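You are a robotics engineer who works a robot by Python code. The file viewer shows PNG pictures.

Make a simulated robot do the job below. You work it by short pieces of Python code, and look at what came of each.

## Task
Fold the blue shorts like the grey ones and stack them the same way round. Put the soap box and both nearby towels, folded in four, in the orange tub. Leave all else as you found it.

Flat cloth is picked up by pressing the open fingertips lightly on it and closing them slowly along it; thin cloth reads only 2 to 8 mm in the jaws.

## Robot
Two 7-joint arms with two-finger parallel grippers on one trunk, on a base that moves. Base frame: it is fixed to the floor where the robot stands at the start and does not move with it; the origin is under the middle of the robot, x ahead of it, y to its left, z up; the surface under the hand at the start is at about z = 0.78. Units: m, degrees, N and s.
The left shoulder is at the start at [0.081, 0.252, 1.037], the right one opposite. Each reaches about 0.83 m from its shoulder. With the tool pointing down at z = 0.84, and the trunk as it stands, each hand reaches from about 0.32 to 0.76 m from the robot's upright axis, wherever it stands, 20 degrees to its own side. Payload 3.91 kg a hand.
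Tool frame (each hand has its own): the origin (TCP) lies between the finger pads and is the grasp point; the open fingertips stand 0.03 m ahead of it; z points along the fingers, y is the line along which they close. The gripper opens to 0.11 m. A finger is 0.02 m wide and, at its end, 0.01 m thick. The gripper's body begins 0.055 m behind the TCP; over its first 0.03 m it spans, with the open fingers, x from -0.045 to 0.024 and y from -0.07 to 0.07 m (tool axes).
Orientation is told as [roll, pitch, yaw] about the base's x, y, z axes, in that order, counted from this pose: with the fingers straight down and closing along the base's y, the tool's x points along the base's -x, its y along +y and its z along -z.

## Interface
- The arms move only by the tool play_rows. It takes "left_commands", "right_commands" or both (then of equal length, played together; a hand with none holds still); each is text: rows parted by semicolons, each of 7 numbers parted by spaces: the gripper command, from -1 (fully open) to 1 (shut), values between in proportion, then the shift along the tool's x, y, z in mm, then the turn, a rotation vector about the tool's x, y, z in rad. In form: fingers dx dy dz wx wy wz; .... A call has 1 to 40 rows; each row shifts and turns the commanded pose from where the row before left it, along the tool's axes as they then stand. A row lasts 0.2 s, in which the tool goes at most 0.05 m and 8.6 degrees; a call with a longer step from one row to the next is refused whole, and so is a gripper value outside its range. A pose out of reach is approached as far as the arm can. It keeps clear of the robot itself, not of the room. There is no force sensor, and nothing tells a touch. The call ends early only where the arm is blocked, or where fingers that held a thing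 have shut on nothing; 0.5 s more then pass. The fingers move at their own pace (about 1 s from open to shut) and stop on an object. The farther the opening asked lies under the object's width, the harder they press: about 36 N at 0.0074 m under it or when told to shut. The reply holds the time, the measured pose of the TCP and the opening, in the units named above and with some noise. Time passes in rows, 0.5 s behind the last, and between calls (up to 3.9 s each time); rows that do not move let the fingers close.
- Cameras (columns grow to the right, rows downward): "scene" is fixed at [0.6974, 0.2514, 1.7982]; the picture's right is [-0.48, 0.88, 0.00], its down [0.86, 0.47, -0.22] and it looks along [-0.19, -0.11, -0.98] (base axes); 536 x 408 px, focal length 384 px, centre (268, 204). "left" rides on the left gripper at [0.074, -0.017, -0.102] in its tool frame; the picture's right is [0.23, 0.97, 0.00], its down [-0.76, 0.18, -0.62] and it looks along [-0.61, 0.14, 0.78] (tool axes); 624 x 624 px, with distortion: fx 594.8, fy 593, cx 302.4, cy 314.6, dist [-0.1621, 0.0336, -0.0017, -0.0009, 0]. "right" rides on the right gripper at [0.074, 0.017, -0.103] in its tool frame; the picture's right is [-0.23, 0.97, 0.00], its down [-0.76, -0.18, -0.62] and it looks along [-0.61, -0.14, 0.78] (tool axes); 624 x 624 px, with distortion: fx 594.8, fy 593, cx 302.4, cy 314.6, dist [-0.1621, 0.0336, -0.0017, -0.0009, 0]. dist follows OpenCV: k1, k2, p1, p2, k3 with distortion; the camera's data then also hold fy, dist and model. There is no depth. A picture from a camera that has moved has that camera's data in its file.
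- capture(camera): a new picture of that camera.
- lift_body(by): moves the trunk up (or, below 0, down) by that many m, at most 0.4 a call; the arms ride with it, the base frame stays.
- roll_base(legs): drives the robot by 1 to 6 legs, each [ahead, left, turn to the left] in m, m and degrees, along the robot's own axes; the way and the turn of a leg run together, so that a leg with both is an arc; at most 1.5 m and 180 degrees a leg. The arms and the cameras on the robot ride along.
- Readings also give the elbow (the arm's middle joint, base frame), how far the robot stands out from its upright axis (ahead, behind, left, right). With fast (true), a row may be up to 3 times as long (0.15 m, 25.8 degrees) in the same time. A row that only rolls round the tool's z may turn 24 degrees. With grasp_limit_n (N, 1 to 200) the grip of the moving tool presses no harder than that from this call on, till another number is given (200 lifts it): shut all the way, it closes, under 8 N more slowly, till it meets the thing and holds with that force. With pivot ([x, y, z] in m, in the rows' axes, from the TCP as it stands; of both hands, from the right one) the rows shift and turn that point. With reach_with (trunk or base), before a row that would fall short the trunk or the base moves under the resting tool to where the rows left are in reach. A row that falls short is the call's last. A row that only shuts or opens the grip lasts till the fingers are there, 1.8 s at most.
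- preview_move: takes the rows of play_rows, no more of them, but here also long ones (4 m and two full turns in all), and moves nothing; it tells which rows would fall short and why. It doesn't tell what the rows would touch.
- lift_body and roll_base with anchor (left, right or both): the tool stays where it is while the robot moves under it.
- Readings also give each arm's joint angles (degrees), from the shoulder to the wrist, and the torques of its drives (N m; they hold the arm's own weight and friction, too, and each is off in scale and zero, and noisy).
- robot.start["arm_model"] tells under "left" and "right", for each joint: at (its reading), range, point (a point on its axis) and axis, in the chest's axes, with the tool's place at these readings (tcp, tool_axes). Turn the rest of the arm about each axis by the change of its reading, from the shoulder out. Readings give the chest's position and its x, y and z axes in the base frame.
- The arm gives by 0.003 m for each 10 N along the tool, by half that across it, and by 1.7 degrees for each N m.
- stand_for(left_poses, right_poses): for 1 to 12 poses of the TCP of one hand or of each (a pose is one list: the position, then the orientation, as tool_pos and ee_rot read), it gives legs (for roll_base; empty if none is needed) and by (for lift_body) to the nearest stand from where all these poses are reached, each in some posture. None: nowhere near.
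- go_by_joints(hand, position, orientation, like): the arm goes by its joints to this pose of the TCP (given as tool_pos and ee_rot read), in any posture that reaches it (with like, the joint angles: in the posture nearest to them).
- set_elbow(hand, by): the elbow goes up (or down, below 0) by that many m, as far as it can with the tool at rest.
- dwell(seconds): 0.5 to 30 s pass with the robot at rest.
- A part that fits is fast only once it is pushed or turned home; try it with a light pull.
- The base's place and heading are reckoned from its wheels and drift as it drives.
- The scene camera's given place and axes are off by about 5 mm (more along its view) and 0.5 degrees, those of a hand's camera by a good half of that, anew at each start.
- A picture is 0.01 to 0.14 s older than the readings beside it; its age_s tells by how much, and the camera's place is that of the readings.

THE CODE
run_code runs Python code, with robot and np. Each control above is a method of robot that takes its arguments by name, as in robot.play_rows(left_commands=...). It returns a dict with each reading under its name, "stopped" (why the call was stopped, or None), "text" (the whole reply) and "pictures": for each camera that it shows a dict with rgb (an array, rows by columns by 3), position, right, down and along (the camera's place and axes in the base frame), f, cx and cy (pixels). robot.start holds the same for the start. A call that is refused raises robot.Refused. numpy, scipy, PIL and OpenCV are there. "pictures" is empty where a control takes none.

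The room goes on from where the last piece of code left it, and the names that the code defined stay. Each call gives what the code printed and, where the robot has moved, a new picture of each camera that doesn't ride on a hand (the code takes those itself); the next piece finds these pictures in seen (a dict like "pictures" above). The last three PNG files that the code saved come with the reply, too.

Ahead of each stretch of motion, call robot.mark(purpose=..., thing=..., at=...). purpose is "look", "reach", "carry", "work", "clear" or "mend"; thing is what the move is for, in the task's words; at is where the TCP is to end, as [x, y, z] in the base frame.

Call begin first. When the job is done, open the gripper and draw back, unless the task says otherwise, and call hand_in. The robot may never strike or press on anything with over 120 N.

Request:
begin()

```text
The code runs in /workdir/runs/start0.
time: 0.0
left_tool_pos: [0.4336, 0.0082, 0.9688]
left_ee_rot: [-0.1, -0.1, 0.3]
left_opening: 0.1101
left_joint angles: [143.4, 15.8, -90.7, 103.1, -70.6, 90.1, -92.5]
left_joint torques: [14.28, 0.95, 8.51, -3.17, -0.07, 0.12, -0.07]
left_elbow: [0.3899, 0.3141, 1.1472]
right_tool_pos: [0.4351, -0.4075, 0.9183]
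right_ee_rot: [0.1, 0.2, 0.1]
right_opening: 0.1101
right_joint angles: [10.4, 115.3, 22.0, 115.2, 110.0, -77.5, 32.7]
right_joint torques: [9.29, 10.81, 8.88, -3.25, 0.03, -0.06, -0.06]
right_elbow: [0.1668, -0.5481, 1.166]
trunk travel left (down, up): [-0.298, 0.216]
robot x, y, heading: [0.0006, 0.0011, -0.1]
stands out: [0.49, 0.32, 0.36, 0.63]
chest position: [0.0644, 0.0001, 1.0477]
chest axes: [[0.8318, 0.0, -0.5551], [0.0, 1.0, 0.0], [0.5551, 0.0, 0.8318]]
at 0 s; pictures: scene
```

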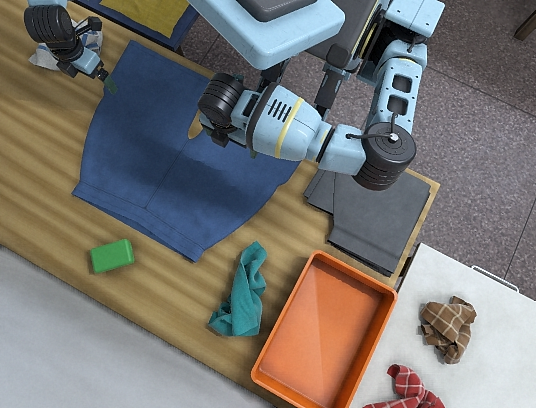

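```python
from PIL import Image
import cv2, json
print(robot.start.keys())
print(robot.start['arm_model'])
for c in ['scene','left','right']:
    r=robot.capture(camera=c)
    p=r['pictures'][c]
    print({k:v for k,v in p.items() if k!='rgb'})
    im=Image.fromarray(p['rgb'])
    if c=='scene': im=im.resize((1608,1224),Image.LANCZOS)
    im.save(f'{c}0.png')
```

```text
dict_keys(['stopped', 'text', 'time', 'left_tool_pos', 'left_ee_rot', 'left_opening', 'left_joint angles', 'left_joint torques', 'left_elbow', 'right_tool_pos', 'right_ee_rot', 'right_opening', 'right_joint angles', 'right_joint torques', 'right_elbow', 'trunk travel left (down, up)', 'robot x, y, heading', 'stands out', 'chest position', 'chest axes', 'pictures', 'arm_model'])
{'left': {'at': [143.44, 15.83, -90.69, 103.14, -70.57, 90.12, -92.49], 'range': [[-66.0, 170.0], [-23.0, 147.0], [-147.0, 147.0], [2.0, 144.0], [-164.0, 164.0], [-115.0, 115.0], [-172.0, 172.0]], 'point': [[0.02, 0.182, 0.0], [0.02, 0.252, 0.0], [0.0772, 0.2792, 0.0772], [0.2159, 0.3139, 0.2635], [0.2375, 0.2171, 0.2906], [0.2453, 0.0085, 0.297], [0.2759, 0.0083, 0.2513]], 'axis': [[0.0, -1.0, 0.0], [-0.8032, 0.0, 0.5957], [-0.5731, -0.2727, -0.7728], [0.8012, 0.0115, -0.5983], [-0.0373, 0.9988, -0.0307], [0.8298, 0.0481, 0.5561], [-0.5568, 0.0025, 0.8306]], 'slides': [False, False, False, False, False, False, False], 'tcp': [0.3511, 0.008, 0.1391], 'tool_axes': [[-0.8306, -0.0046, -0.5568], [-0.0024, 1.0, -0.0047], [0.5568, -0.0025, -0.8306]]}, 'right': {'at': [10.41, 115.25, 21.97, 115.22, 110.02, -77.53, 32.72], 'range': [[-66.0, 170.0], [-23.0, 147.0], [-147.0, 147.0], [2.0, 144.0], [-164.0, 164.0], [-115.0, 115.0], [-172.0, 172.0]], 'point': [[0.02, -0.182, 0.0], [0.02, -0.252, 0.0], [0.0123, -0.3423, 0.0419], [0.0199, -0.5482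, 0.1546], [0.1076, -0.5186, 0.1993], [0.2753, -0.408, 0.2565], [0.3056, -0.4078, 0.2107]], 'axis': [[0.0, -1.0, 0.0], [-0.9835, 0.0, -0.1806], [-0.0771, -0.9044, 0.4196], [-0.5195, 0.3956, 0.7574], [0.8027, 0.5298, 0.2738], [0.4531, -0.8403, 0.2976], [0.552, 0.0023, -0.8339]], 'slides': [False, False, False, False, False, False, False], 'tcp': [0.3801, -0.4075, 0.0981], 'tool_axes': [[-0.8339, -0.0018, -0.552], [-0.0027, 1.0, 0.0009], [0.552, 0.0023, -0.8339]]}}
{'position': array([0.6974, 0.2514, 1.7982]), 'right': array([-0.48  ,  0.8773,  0.    ]), 'down': array([ 0.8557,  0.4682, -0.2204]), 'along': array([-0.1933, -0.1058, -0.9754]), 'f': 384.3, 'cx': 268.0, 'cy': 204.0, 'age_s': 0.107}
{'position': array([ 0.3606, -0.0083,  1.0704]), 'right': array([-0.2321,  0.9727, -0.0032]), 'down': array([0.759 , 0.1832, 0.6247]), 'along': array([ 0.6082,  0.1425, -0.7808]), 'f': 594.8, 'cx': 302.4, 'cy': 314.6, 'fy': 593.0, 'dist': array([-0.1621,  0.0336, -0.0017, -0.0009,  0.    ]), 'model': 'radial', 'age_s': 0.04}
{'position': array([ 0.3618, -0.3914,  1.0211]), 'right': array([0.2251, 0.9743, 0.0014]), 'down': array([ 0.7641, -0.1774,  0.6203]), 'along': array([ 0.6046, -0.1385, -0.7844]), 'f': 594.8, 'cx': 302.4, 'cy': 314.6, 'fy': 593.0, 'dist': array([-0.1621,  0.0336, -0.0017, -0.0009,  0.    ]), 'model': 'radial', 'age_s': 0.03}
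at 0 s; pictures: scene0.png, left0.png, right0.png
```

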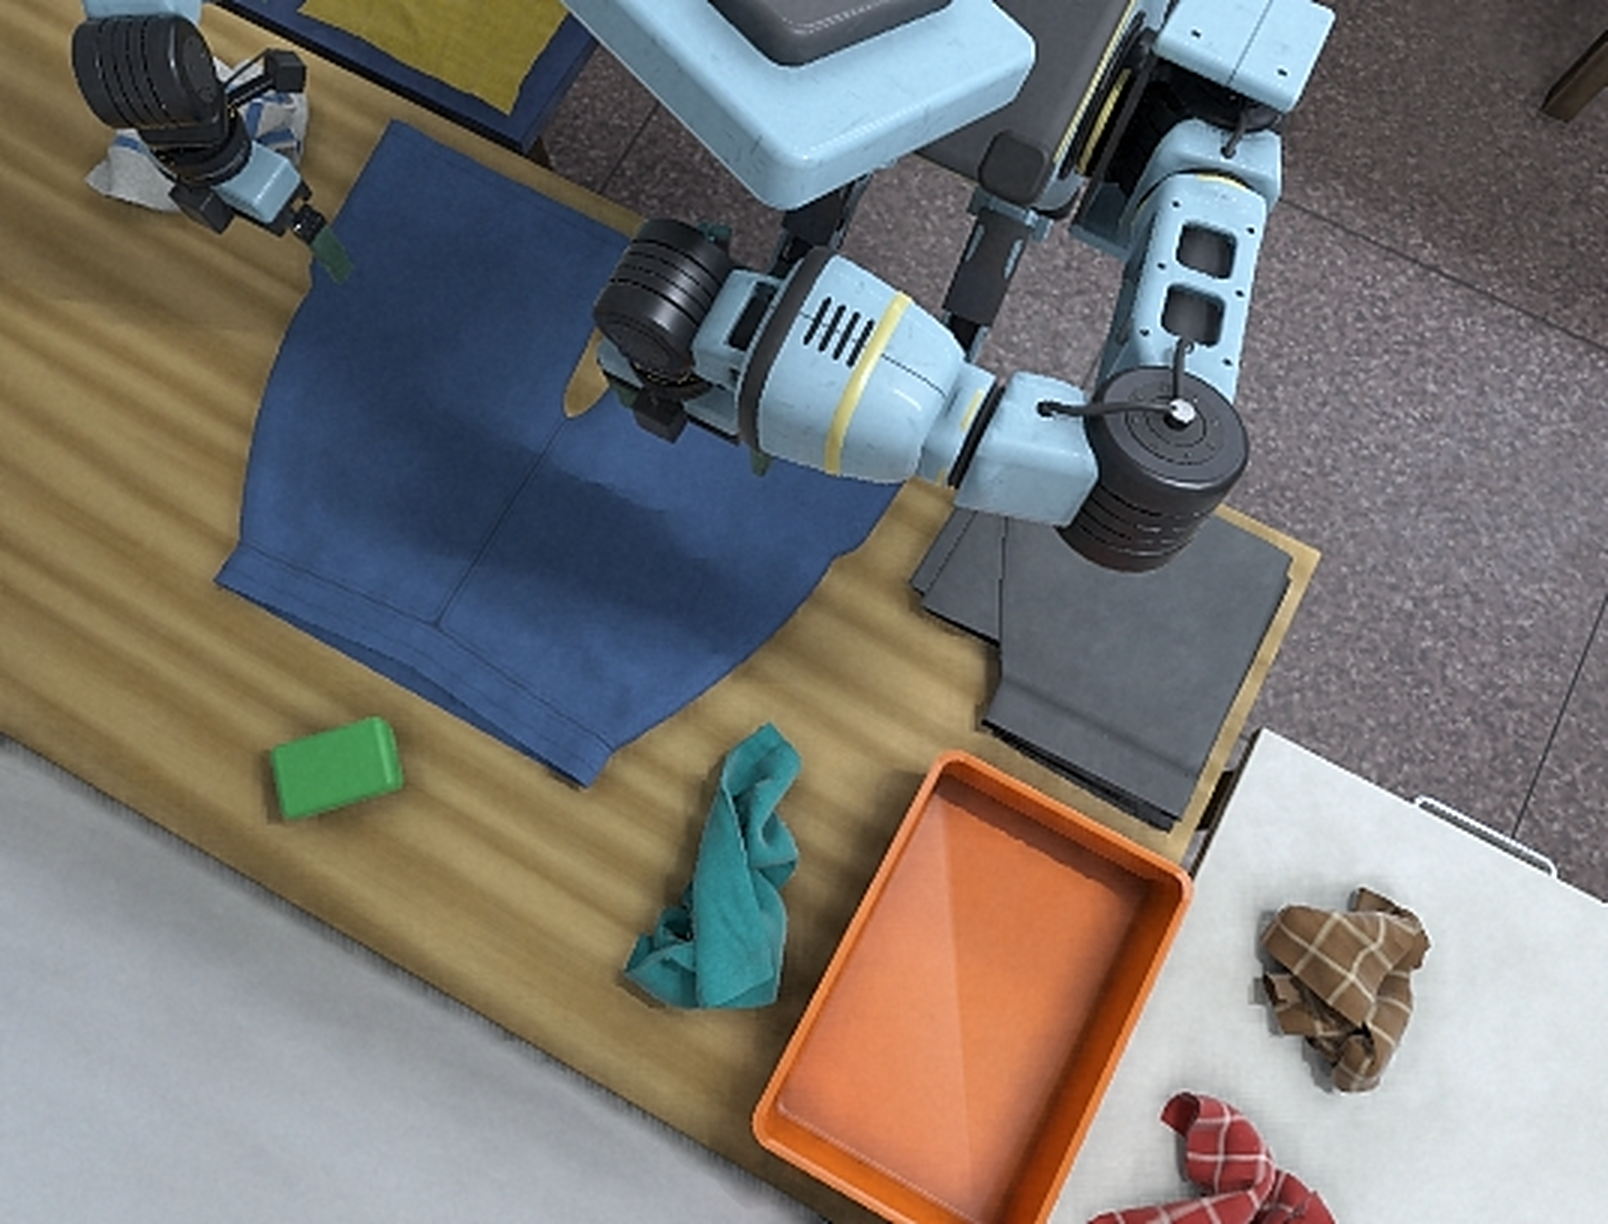

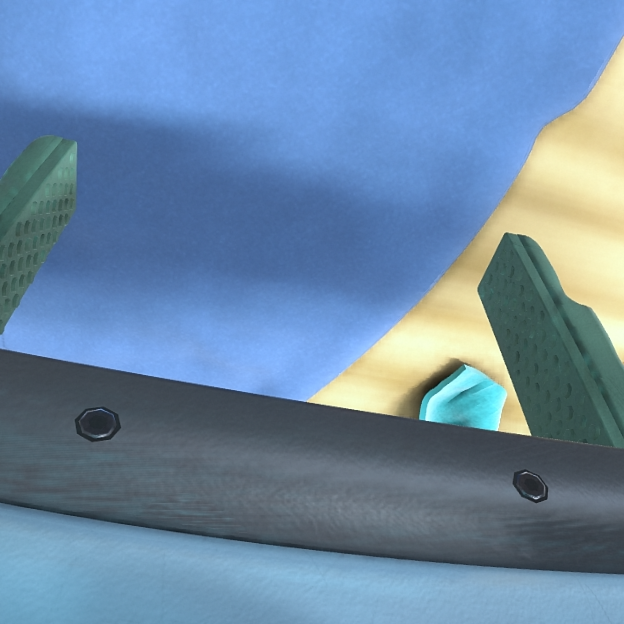

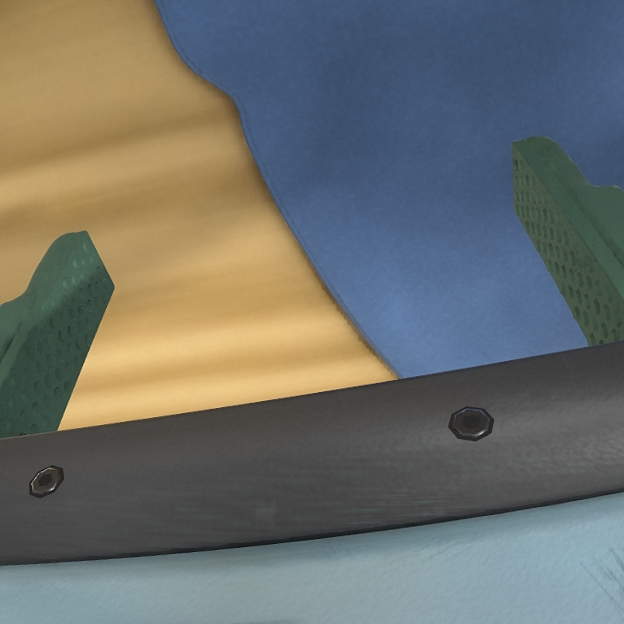

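```python
from PIL import ImageDraw
from scipy.spatial.transform import Rotation as Rot
def proj(p,P):
    P=np.asarray(P,float); d=P-p['position']
    z=d@p['along']; x=d@p['right']/z; y=d@p['down']/z
    if 'dist' in p:
        k1,k2,p1,p2,k3=p['dist']; r2=x*x+y*y
        s=1+k1*r2+k2*r2*r2
        x,y=x*s+2*p1*x*y+p2*(r2+2*x*x), y*s+p1*(r2+2*y*y)+2*p2*x*y
        bad=(r2>1.0)|(z<0)
        x=np.where(bad,-10,x)
    return np.stack([p['cx']+p['f']*x,p['cy']+p.get('fy',p['f'])*y],-1)
def ray(p,u,v):
    if 'dist' in p:
        K=np.array([[p['f'],0,p['cx']],[0,p['fy'],p['cy']],[0,0,1]])
        x,y=cv2.undistortPoints(np.array([[[u,v]]],float),K,p['dist'])[0,0]
    else: x,y=(u-p['cx'])/p['f'],(v-p['cy'])/p['f']
    return p['along']+x*p['right']+y*p['down']
def bp(p,u,v,z=0.78):
    d=ray(p,u,v); return p['position']+d*(z-p['position'][2])/d[2]
def ortho(p,name,xr=(0.1,1.1),yr=(-0.8,0.9),z=0.78,s=900,grid=0.1,pts=None,gain=1):
    # up = +x, left = +y
    H=int((xr[1]-xr[0])*s); W=int((yr[1]-yr[0])*s)
    X=xr[1]-np.arange(H)/s; Y=yr[1]-np.arange(W)/s
    XX,YY=np.meshgrid(X,Y,indexing='ij')
    uv=proj(p,np.stack([XX,YY,np.full_like(XX,z)],-1)).astype(np.float32)
    im=cv2.remap(p['rgb'],uv[...,0],uv[...,1],cv2.INTER_CUBIC)
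    im=np.clip(im.astype(float)*gain,0,255).astype(np.uint8)
    I=Image.fromarray(im); D=ImageDraw.Draw(I,'RGBA')
    if grid:
      for x in np.arange(np.ceil(xr[0]/grid)*grid,xr[1],grid):
        r=(xr[1]-x)*s; D.line([(0,r),(W,r)],fill=(255,255,255,55)); D.text((2,r-11),f'{x:.2f}',fill=(255,255,0,255))
      for y in np.arange(np.ceil(yr[0]/grid)*grid,yr[1],grid):
        c=(yr[1]-y)*s; D.line([(c,0),(c,H)],fill=(255,255,255,55)); D.text((c+2,2),f'{y:.2f}',fill=(255,255,0,255))
    for q in (pts or []):
        r=(xr[1]-q[0])*s;c=(yr[1]-q[1])*s; D.ellipse([c-3,r-3,c+3,r+3],outline=(255,0,0,255))
    I.save(name); return im
def savg(n=6,cam='scene'):
    ps=[robot.capture(camera=cam)['pictures'][cam] for _ in range(n)]
    p=dict(ps[-1]); p['rgb']=np.mean([q['rgb'] for q in ps],0).round().astype(np.uint8); return p
S0=savg()
ortho(S0,'o.png')
ortho(S0,'o2.png',xr=(0.2,0.65),yr=(0.2,0.65),z=0.79,s=2200,grid=0.05,gain=1.7)
```

```text
at 0 s; pictures: o.png, o2.png
```

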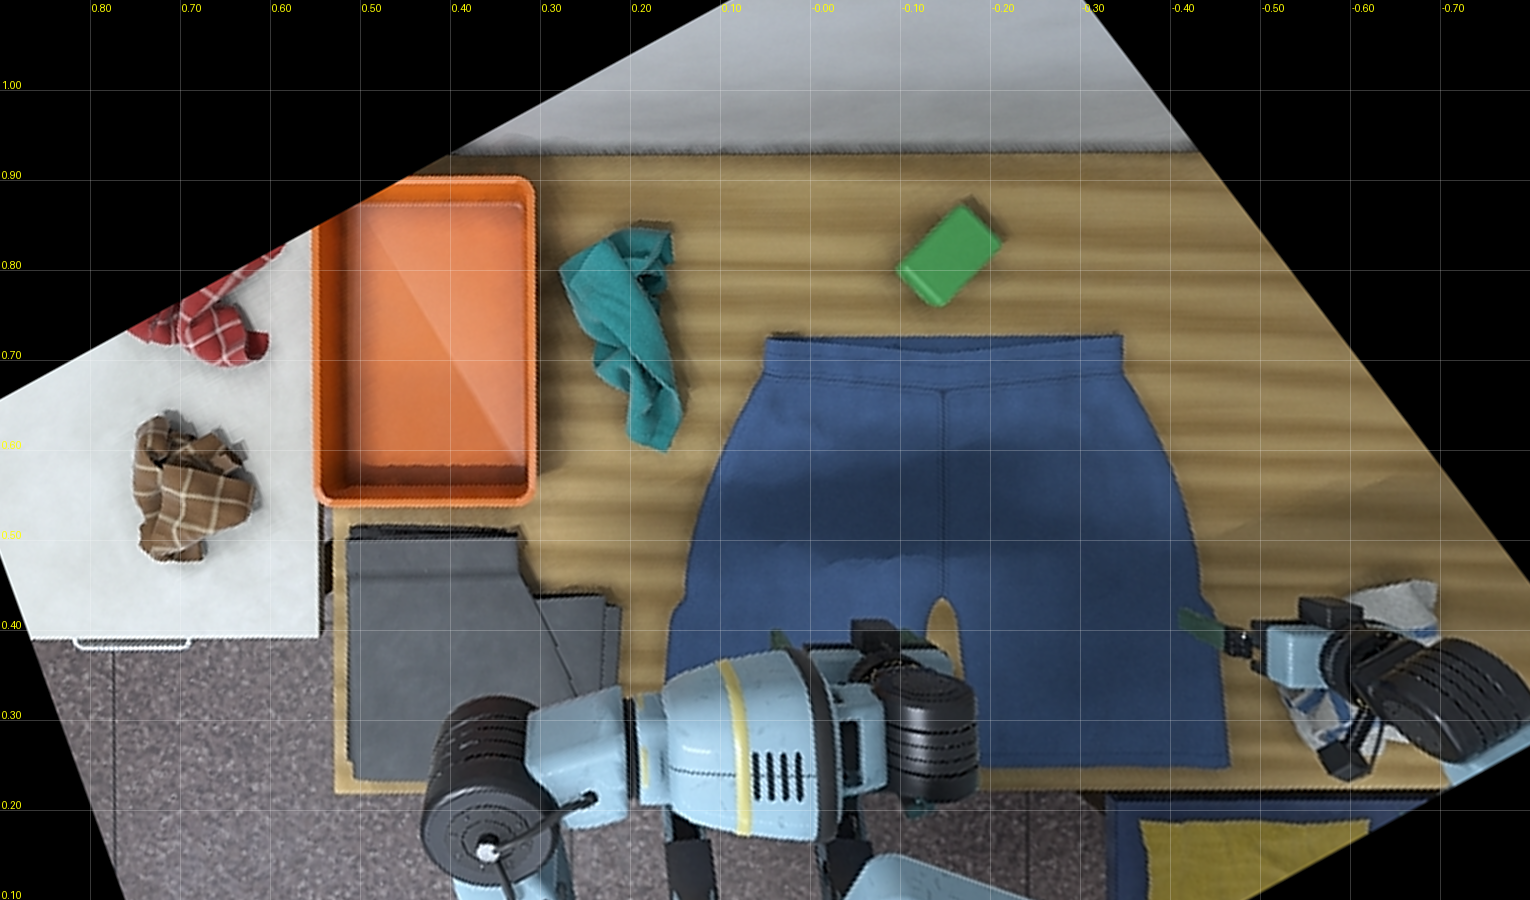

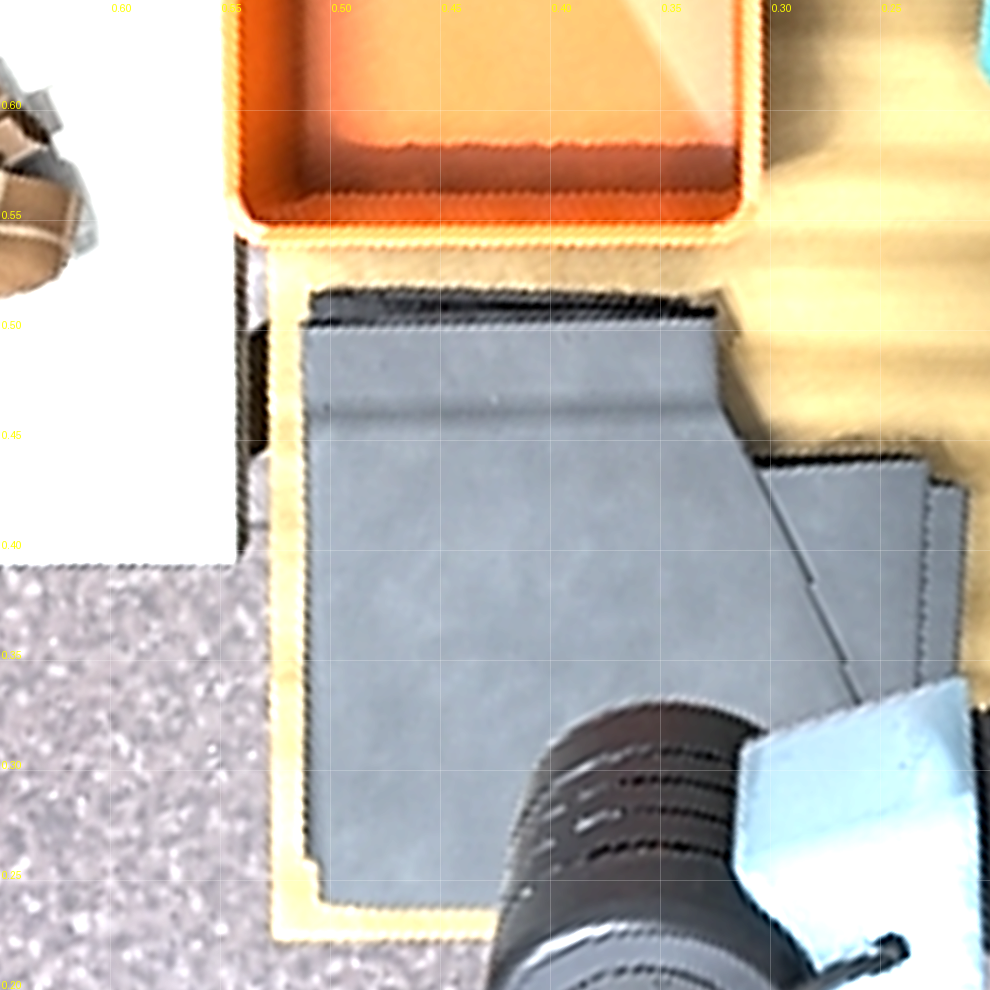

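```python
L0=savg(3,'left'); R0p=savg(3,'right')
a=ortho(L0,'a.png',xr=(0.3,0.7),yr=(-0.1,0.3),s=1500,grid=0.05)
b=ortho(S0,'b.png',xr=(0.3,0.7),yr=(-0.1,0.3),s=1500,grid=0.05)
c=ortho(R0p,'c.png',xr=(0.3,0.7),yr=(-0.65,-0.25),s=1500,grid=0.05)
d=ortho(S0,'d.png',xr=(0.3,0.7),yr=(-0.65,-0.25),s=1500,grid=0.05)
def tile(names,out,cols=2):
    ims=[Image.open(n).convert('RGB') for n in names]; w=max(i.width for i in ims); h=max(i.height for i in ims)
    rows=(len(ims)+cols-1)//cols; T=Image.new('RGB',(w*cols,h*rows))
    for k,i in enumerate(ims): T.paste(i,((k%cols)*w,(k//cols)*h))
    T.save(out)
tile(['a.png','b.png','c.png','d.png'],'t.png')
import os
for n in 'abcd': os.remove(n+'.png')
Image.fromarray(S0['rgb'][0:130,0:220]).resize((1320,780),Image.LANCZOS).save('z1.png')
Image.fromarray(S0['rgb'][0:200,170:460]).resize((1450,1000),Image.LANCZOS).save('z2.png')
print(robot.stand_for(left_poses=[[0.705,0.035,0.81,0,0,0],[0.705,-0.33,0.82,0,0,0]],right_poses=[[0.27,0.145,0.81,0,0,0],[0.27,-0.44,0.82,0,0,0]])['text'])
print(robot.stand_for(right_poses=[[0.705,0.035,0.81,0,0,0],[0.705,-0.33,0.82,0,0,0]],left_poses=[[0.27,0.145,0.81,0,0,0],[0.27,-0.44,0.82,0,0,0]])['text'])
print(robot.stand_for(right_poses=[[0.81,-0.155,0.81,0,0,0]])['text'])
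```

```text
legs: None
by: None
legs: None
by: None
legs: [[0.225, 0.0, 0.0], [0.0, 0.0, 15.0]]
by: 0.1
at 0 s; pictures: scene, t.png, z1.png, z2.png
```

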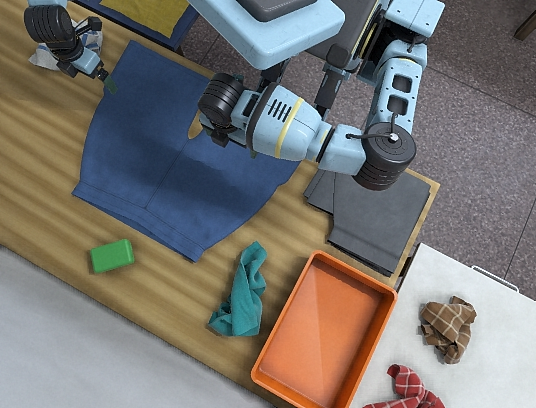

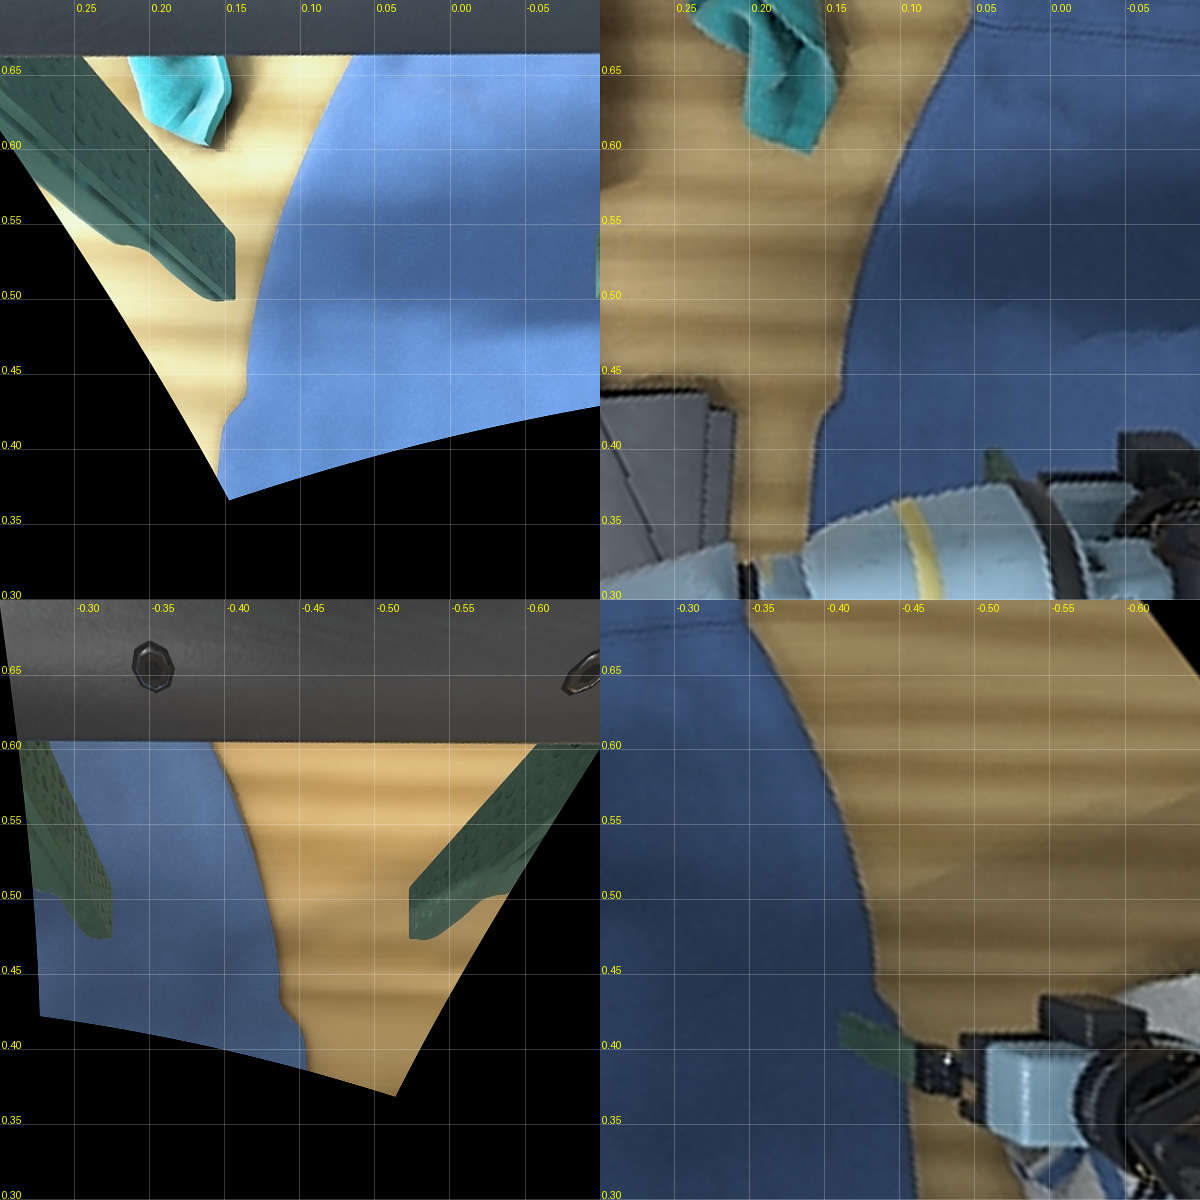

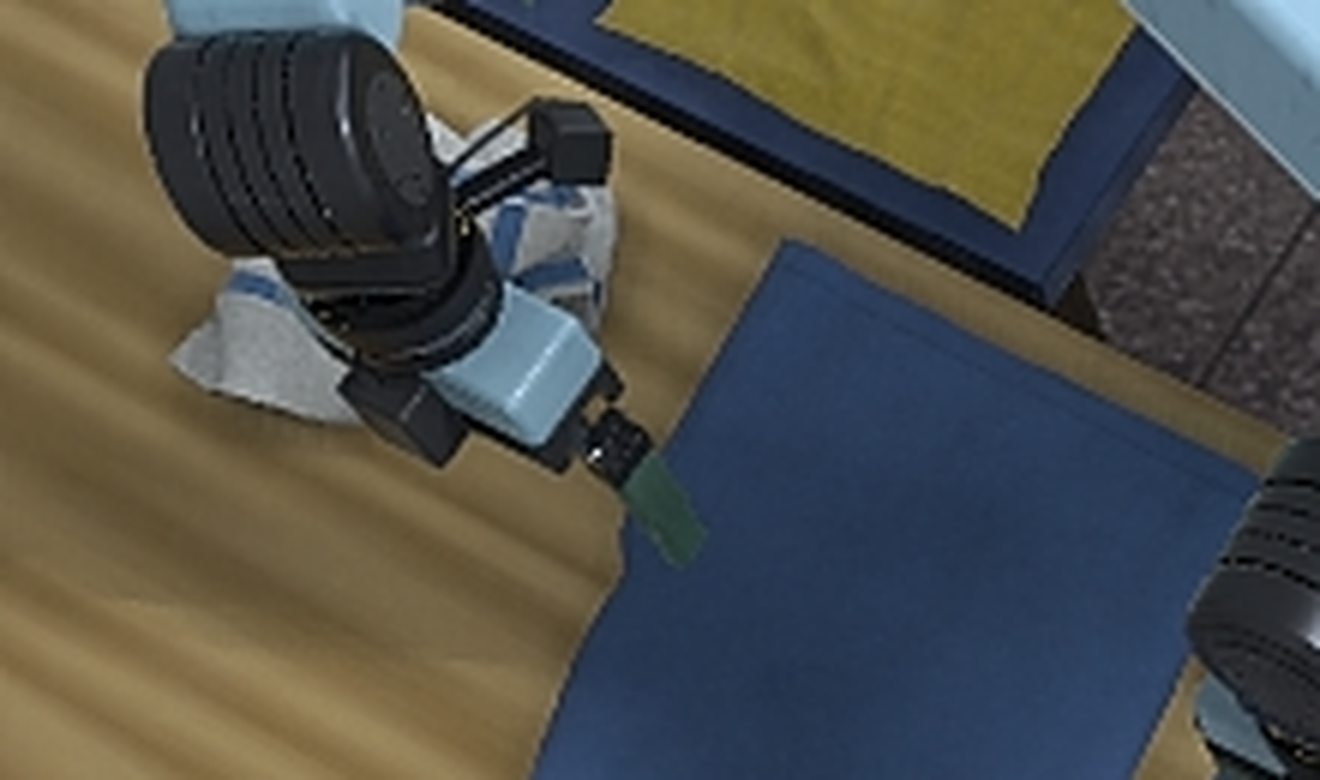

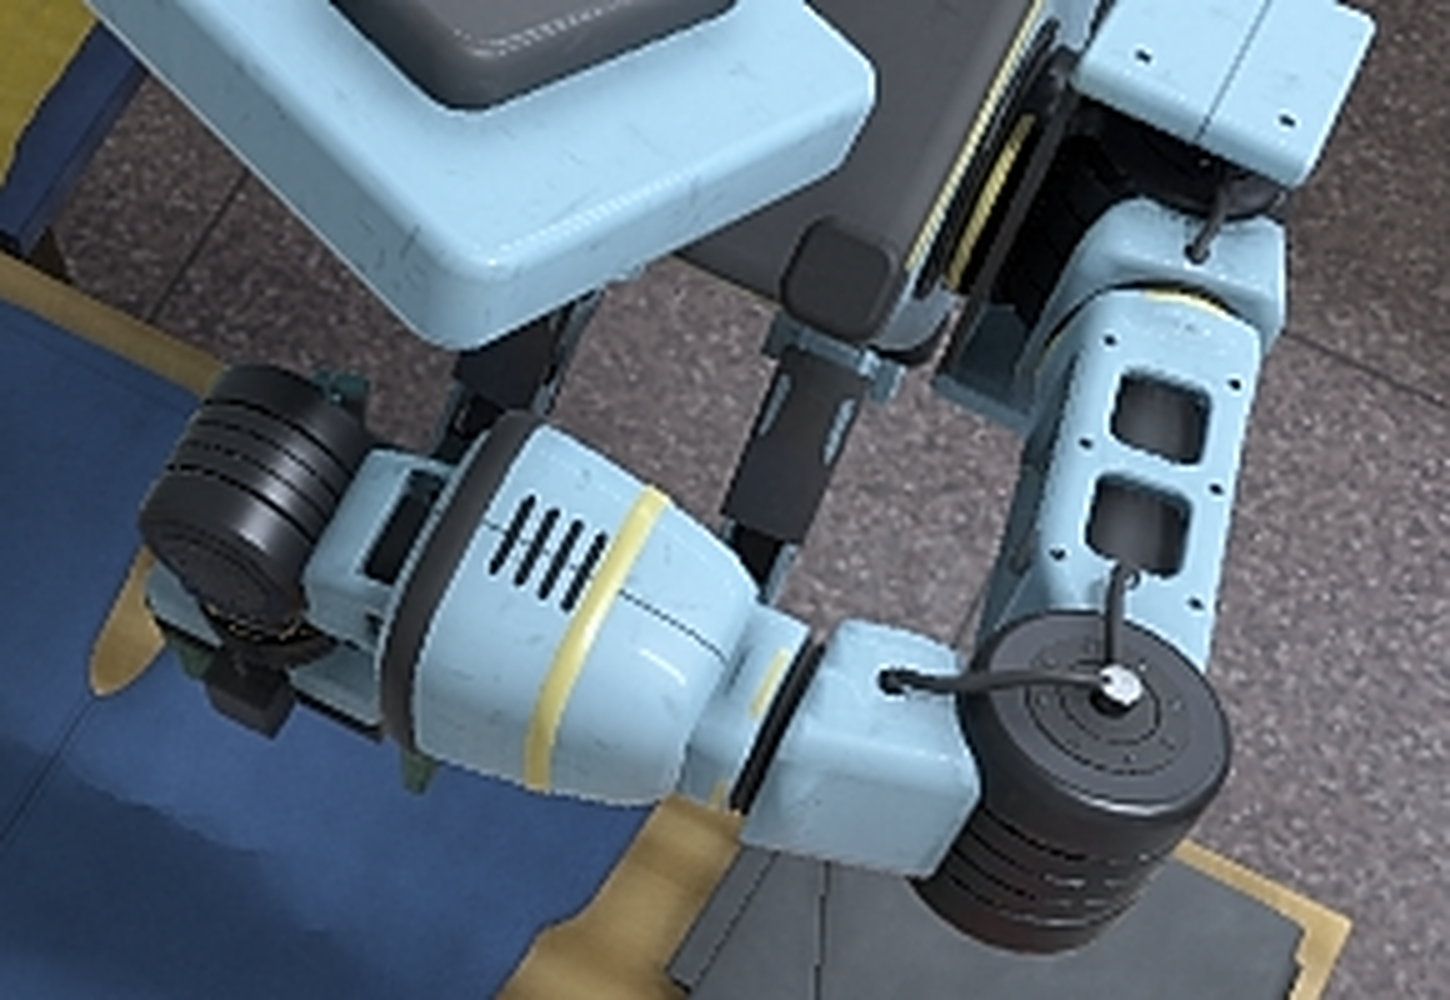

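```python
from scipy.spatial.transform import Slerp
from scipy.optimize import least_squares
R0=np.diag([-1.,1,-1])
def RR(r,p,y): return Rot.from_euler('xyz',[r,p,y],degrees=True).as_matrix()@R0
def eul(R): return Rot.from_matrix(R@R0.T).as_euler('xyz',degrees=True)
def TR(yaw,tilt=0,az=0):
    # tool turned by yaw about vertical, then fingers leaned by tilt toward azimuth az
    ax=np.array([np.sin(np.radians(az)),-np.cos(np.radians(az)),0])
    return Rot.from_rotvec(ax*np.radians(tilt)).as_matrix()@RR(0,0,yaw)
AM=robot.start['arm_model']
def fk(h,q,chest=None):
    m=AM[h]; R=np.eye(3); t=np.zeros(3); pts=[]
    for i in range(7):
        a=np.array(m['axis'][i]); a=a/np.linalg.norm(a); p=np.array(m['point'][i])
        pts.append(R@p+t)
        Ri=Rot.from_rotvec(a*np.radians(q[i]-m['at'][i])).as_matrix()
        t=R@(p-Ri@p)+t; R=R@Ri
    P=R@np.array(m['tcp'])+t; T=R@np.array(m['tool_axes']).T
    cp,cR=chest if chest is not None else CH()
    return cR@P+cp, cR@T, np.array(pts)@cR.T+cp
ST={'r':robot.start}
def CH(base=None):
    r=ST['r']; cp=np.array(r['chest position']); cR=np.array(r['chest axes']).T
    if base is not None:
        bx,by,bh=r['robot x, y, heading']
        Rz=Rot.from_euler('z',base[2]-bh,degrees=True).as_matrix()
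        cp=Rz@(cp-[bx,by,0])+[base[0],base[1],0]; cR=Rz@cR
    return cp,cR
def ik(h,P,R,q0=None,chest=None,w=0.0003):
    q0=np.array(ST['r'][h+'_joint angles'] if q0 is None else q0,float)
    lo,hi=np.array(AM[h]['range']).T; lo=lo+3; hi=hi-3; q0=np.clip(q0,lo+.01,hi-.01)
    def f(q):
        p,T,pts=fk(h,q,chest)
        return np.r_[(p-P)*10,Rot.from_matrix(T@R.T).as_rotvec()*2,(q-q0)*w*0.3]
    s=least_squares(f,q0,bounds=(lo,hi),x_scale=30,max_nfev=60)
    return s.x,np.linalg.norm(s.fun[:3])/10,np.degrees(np.linalg.norm(s.fun[3:6])/2)
for h in ['left','right']:
    p,T,pts=fk(h,robot.start[h+'_joint angles']); print(p.round(3),eul(T).round(1)); print(pts.round(3))
CMD={h:[np.array(robot.start[h+'_tool_pos'],float),RR(*robot.start[h+'_ee_rot']),-1.0] for h in ['left','right']}
def gop(w): return float(np.clip(1-2*w/0.11,-1,1))
def meas(h): r=ST['r']; return np.array(r[h+'_tool_pos'],float),RR(*r[h+'_ee_rot'])
def sync(h):
    p,R=meas(h); CMD[h][0]=p; CMD[h][1]=R
def seg(a,b,n):
    sl=Slerp([0,1],Rot.from_matrix([a[1],b[1]]))
    return [(a[0]+(np.array(b[0])-a[0])*k/n,sl(k/n).as_matrix(),a[2]+(b[2]-a[2])*k/n) for k in range(1,n+1)]
def nrows(a,b,v=0.04,wv=8.0):
    d=np.linalg.norm(np.array(b[0])-a[0]); an=np.degrees(Rot.from_matrix(a[1].T@b[1]).magnitude())
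    return max(1,int(np.ceil(max(d/v,an/wv)-1e-6)))
def path(h,wps,v=0.04,start=None):
    # wps: (pos,R,grip[,n]); None keeps the former
    cur=start or tuple(CMD[h]); out=[]
    for w in wps:
        b=(np.array(cur[0] if w[0] is None else w[0],float),cur[1] if w[1] is None else w[1],cur[2] if w[2] is None else w[2])
        n=max(w[3],nrows(cur,b,0.049,8.5)) if len(w)>3 else nrows(cur,b,v)
        out+=seg(cur,b,n); cur=b
    return out
def rows(h,ps,start=None):
    cur=start or tuple(CMD[h]); o=[]
    for p in ps:
        d=cur[1].T@(p[0]-cur[0])*1000; w=Rot.from_matrix(cur[1].T@p[1]).as_rotvec()
        o.append(f"{p[2]:.4f} {d[0]:.2f} {d[1]:.2f} {d[2]:.2f} {w[0]:.5f} {w[1]:.5f} {w[2]:.5f}"); cur=p
    return '; '.join(o)
def pad(L,Rr):
    if L and Rr:
        n=max(len(L),len(Rr)); L=L+[L[-1]]*(n-len(L)); Rr=Rr+[Rr[-1]]*(n-len(Rr))
    return L,Rr
def rep(r,hs=('left','right')):
    print('t',r['time'],'stopped',r['stopped'],'base',r['robot x, y, heading'],'chest',r['chest position'])
    for h in hs:
        print(' ',h,r[h+'_tool_pos'],r[h+'_ee_rot'],'open',r[h+'_opening'],'err mm',((np.array(r[h+'_tool_pos'])-CMD[h][0])*1000).round(1),'\n     q',r[h+'_joint angles'],'tau',r[h+'_joint torques'],'elb',r[h+'_elbow'])
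def prev(L=None,Rr=None):
    L,Rr=pad(L,Rr); kw={}
    if L: kw['left_commands']=rows('left',L)
    if Rr: kw['right_commands']=rows('right',Rr)
    t=robot.preview_move(**kw)['text']; print(t); return t
def play(L=None,Rr=None,quiet=False,**k):
    L,Rr=pad(L,Rr); n=len(L or Rr)
    for i in range(0,n,40):
        kw=dict(k)
        if L: kw['left_commands']=rows('left',L[i:i+40])
        if Rr: kw['right_commands']=rows('right',Rr[i:i+40])
        r=robot.play_rows(**kw); ST['r']=r
        if L: CMD['left']=list(L[i:i+40][-1])
        if Rr: CMD['right']=list(Rr[i:i+40][-1])
        if r['stopped']:
            print(r['text']); break
    if not quiet: rep(r,[h for h,x in (('left',L),('right',Rr)) if x])
    return r
def campose(h,P,R):
    s=1 if h=='left' else -1
    return dict(position=P+R@np.array([0.074,-0.017*s,-0.102]),right=R@np.array([0.23*s,0.97,0]),down=R@np.array([-0.76,0.18*s,-0.62]),along=R@np.array([-0.61,0.14*s,0.78]),f=594.8,fy=593,cx=302.4,cy=314.6,dist=L0['dist'])
for P,R in [([0.40,0.33,0.97],TR(0)),([0.40,0.30,0.97],TR(30)),([0.40,0.30,0.97],TR(60))]:
    c=campose('left',np.array(P),R)
    print(proj(c,np.array([[0.51,0.51,0.79],[0.51,0.325,0.79],[0.44,0.22,0.79],[0.24,0.51,0.79]])).round())
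    print(ik('left',np.array(P),R))
prev(L=path('left',[([0.40,0.33,0.97],TR(0),None)]))
prev(L=path('left',[([0.27,0.15,0.81],TR(0),None)]))
prev(Rr=path('right',[([0.71,0.04,0.81],TR(0,25,0),None)]))
```

```text
[0.434 0.008 0.968] [-0.2 -0.1  0.3]
[[0.081 0.182 1.037]
 [0.081 0.252 1.037]
 [0.172 0.279 1.069]
 [0.39  0.314 1.147]
 [0.423 0.217 1.157]
 [0.433 0.008 1.158]
 [0.434 0.008 1.103]]
[ 0.435 -0.407  0.919] [0.1 0.2 0.1]
[[ 0.081 -0.182  1.037]
 [ 0.081 -0.252  1.037]
 [ 0.098 -0.342  1.076]
 [ 0.167 -0.548  1.165]
 [ 0.265 -0.518  1.154]
 [ 0.436 -0.408  1.108]
 [ 0.436 -0.408  1.054]]
[[  542.   315.]
 [  248.   256.]
 [   63.   100.]
 [-5646.  -190.]]
(array([ 145.01845474,   71.48751126,  -90.1576381 ,  124.7260701 ,
        -72.75076737,  102.42803534, -124.87340613]), np.float64(1.2877549229565093e-06), np.float64(0.0003413766135287335))
[[413. 400.]
 [199. 243.]
 [111.  13.]
 [781. 142.]]
(array([146.82291372,  67.11190034, -92.24313   , 125.87326521,
       -71.38683623, 100.02213626, -89.76482638]), np.float64(1.0466628559261642e-06), np.float64(0.00022326335689344844))
[[237. 409.]
 [114. 176.]
 [154. -85.]
 [631. 323.]]
(array([148.76737522,  67.06904718, -94.48834052, 125.87005158,
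       -71.08263509,  99.25408768, -60.03465822]), np.float64(1.122727690643333e-06), np.float64(0.0003214495311299713))
every row is in reach
left hand would fall short: row 6, 7 (row 6: joint 4 at its end (1 is at the shoulder); short by 0.014 m and 0.0 degrees; the last pose is in reach with the trunk moved by 0.1 m; with reach_with the robot looks for a place from which the rows are in reach)
right hand would fall short: row 9, 10, 11, 12, 13, 14 (row 9: joint 2 at its end (1 is at the shoulder); short by 0.038 m and 2.0 degrees; another posture of the arm reaches the last pose; with reach_with the robot looks for a place from which the rows are in reach)
at 0 s; pictures: scene
```

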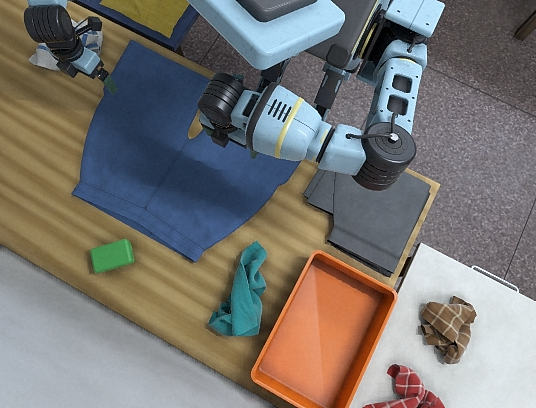

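```python
P=np.array([0.40,0.37,0.99]); R=TR(0,6,180)
c=campose('left',P,R)
print(proj(c,np.array([[0.51,0.51,0.79],[0.51,0.325,0.79],[0.44,0.22,0.79],[0.35,0.4,0.79]])).round(),ik('left',P,R))
pl=path('left',[(P,R,None)],v=0.045)
if 'every row' in prev(L=pl):
    robot.mark(purpose='look',thing='grey shorts',at=P.tolist())
    play(L=pl)
    L1=savg(4,'left'); Image.fromarray(L1['rgb']).resize((1248,1248),Image.LANCZOS).save('l.png')
    S1=savg(); ortho(S1,'o.png')
```

```text
[[468. 321.]
 [176. 265.]
 [ -1. 115.]
 [375.   9.]] (array([ 145.90529995,   73.06433459,  -89.28874399,  117.0451977 ,
        -69.18165395,  110.45806722, -132.16429176]), np.float64(1.2720065388915296e-06), np.float64(0.0003275994397095447))
every row is in reach
t 2.5 stopped None base [0.0006, 0.001, -0.1] chest [0.0646, -0.0002, 1.0477]
  left [0.3998, 0.3697, 0.9898] [-0.1, 6.0, 0.1] open 0.1101 err mm [-0.2 -0.3 -0.2] 
     q [143.7, 73.2, -86.7, 117.2, -69.5, 111.0, -131.9] tau [9.97, -4.66, 7.15, -2.57, 0.0, 0.26, -0.02] elb [0.1979, 0.5621, 1.081]
at 2 s; pictures: scene, l.png, o.png
```

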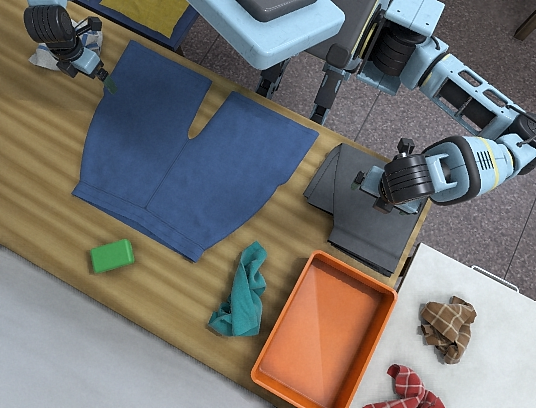

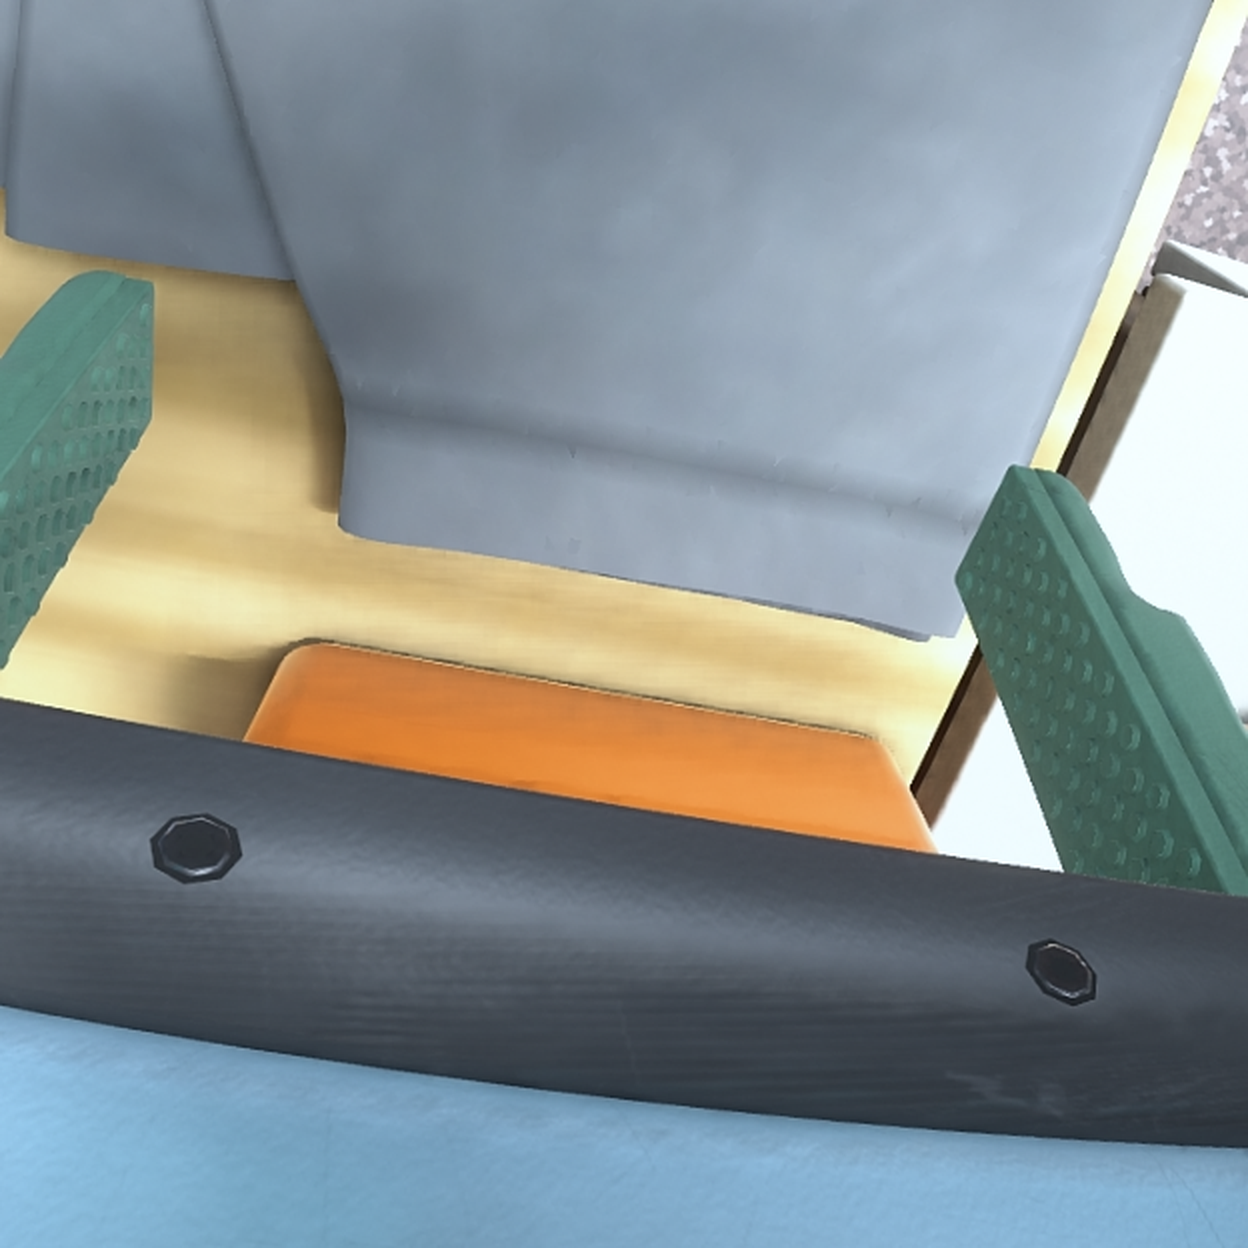

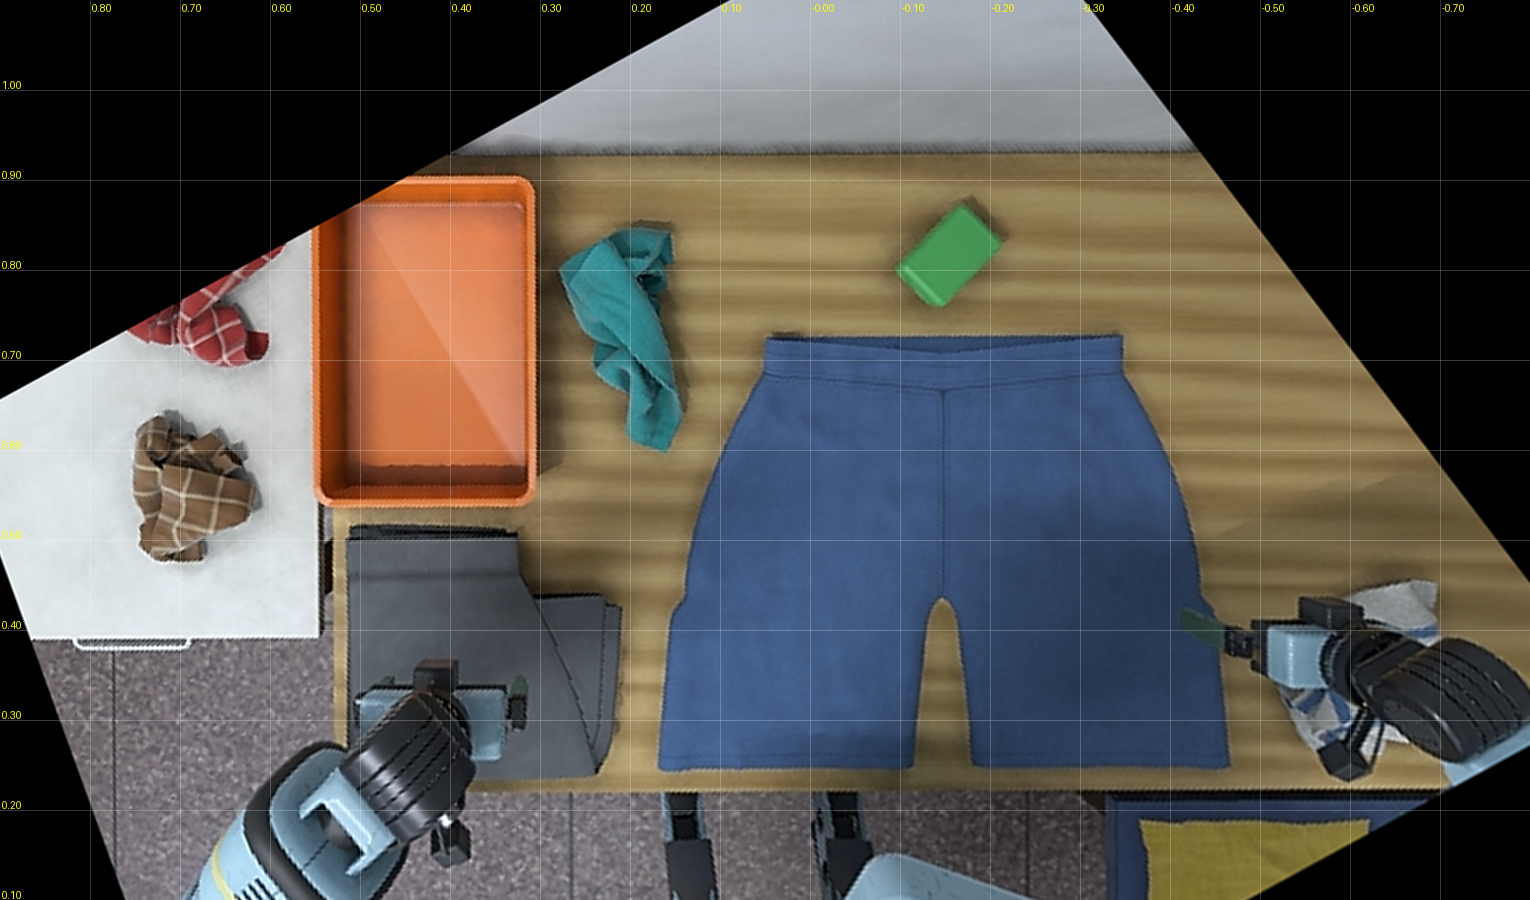

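```python
def tri(obs):
    A=np.zeros((3,3)); b=np.zeros(3); rs=[]
    for p,u,v in obs:
        d=ray(p,u,v); d=d/np.linalg.norm(d); M=np.eye(3)-np.outer(d,d); A+=M; b+=M@p['position']; rs.append((M,p['position']))
    X=np.linalg.solve(A,b); return X.round(4),[round(float(np.linalg.norm(M@(X-o))),4) for M,o in rs]
def crop(p,box,k,name,gain=1,off=0,grid=10):
    x0,y0,x1,y1=box
    a=np.clip((p['rgb'][y0:y1,x0:x1].astype(float)-off)*gain,0,255).astype(np.uint8)
    I=Image.fromarray(a).resize(((x1-x0)*k,(y1-y0)*k),Image.BICUBIC); D=ImageDraw.Draw(I,'RGBA')
    if grid:
        for x in range(-(-x0//grid)*grid,x1,grid):
            c=(x-x0+.5)*k; D.line([(c,0),(c,8)],fill=(255,0,0,255)); D.text((c+1,8),str(x),fill=(255,0,0,255))
        for y in range(-(-y0//grid)*grid,y1,grid):
            c=(y-y0+.5)*k; D.line([(0,c),(8,c)],fill=(255,0,0,255)); D.text((10,c-5),str(y),fill=(255,0,0,255))
    I.save(name)
crop(S0,(295,170,415,290),10,'z1.png',gain=2.0)
crop(L1,(150,180,500,340),4,'z2.png',gain=2.5,off=90,grid=20)
ortho(S1,'o2.png',xr=(0.2,0.55),yr=(0.18,0.55),z=0.795,s=2800,grid=0.05,gain=1.9)
```

```text
at 2 s; pictures: z1.png, z2.png, o2.png
```

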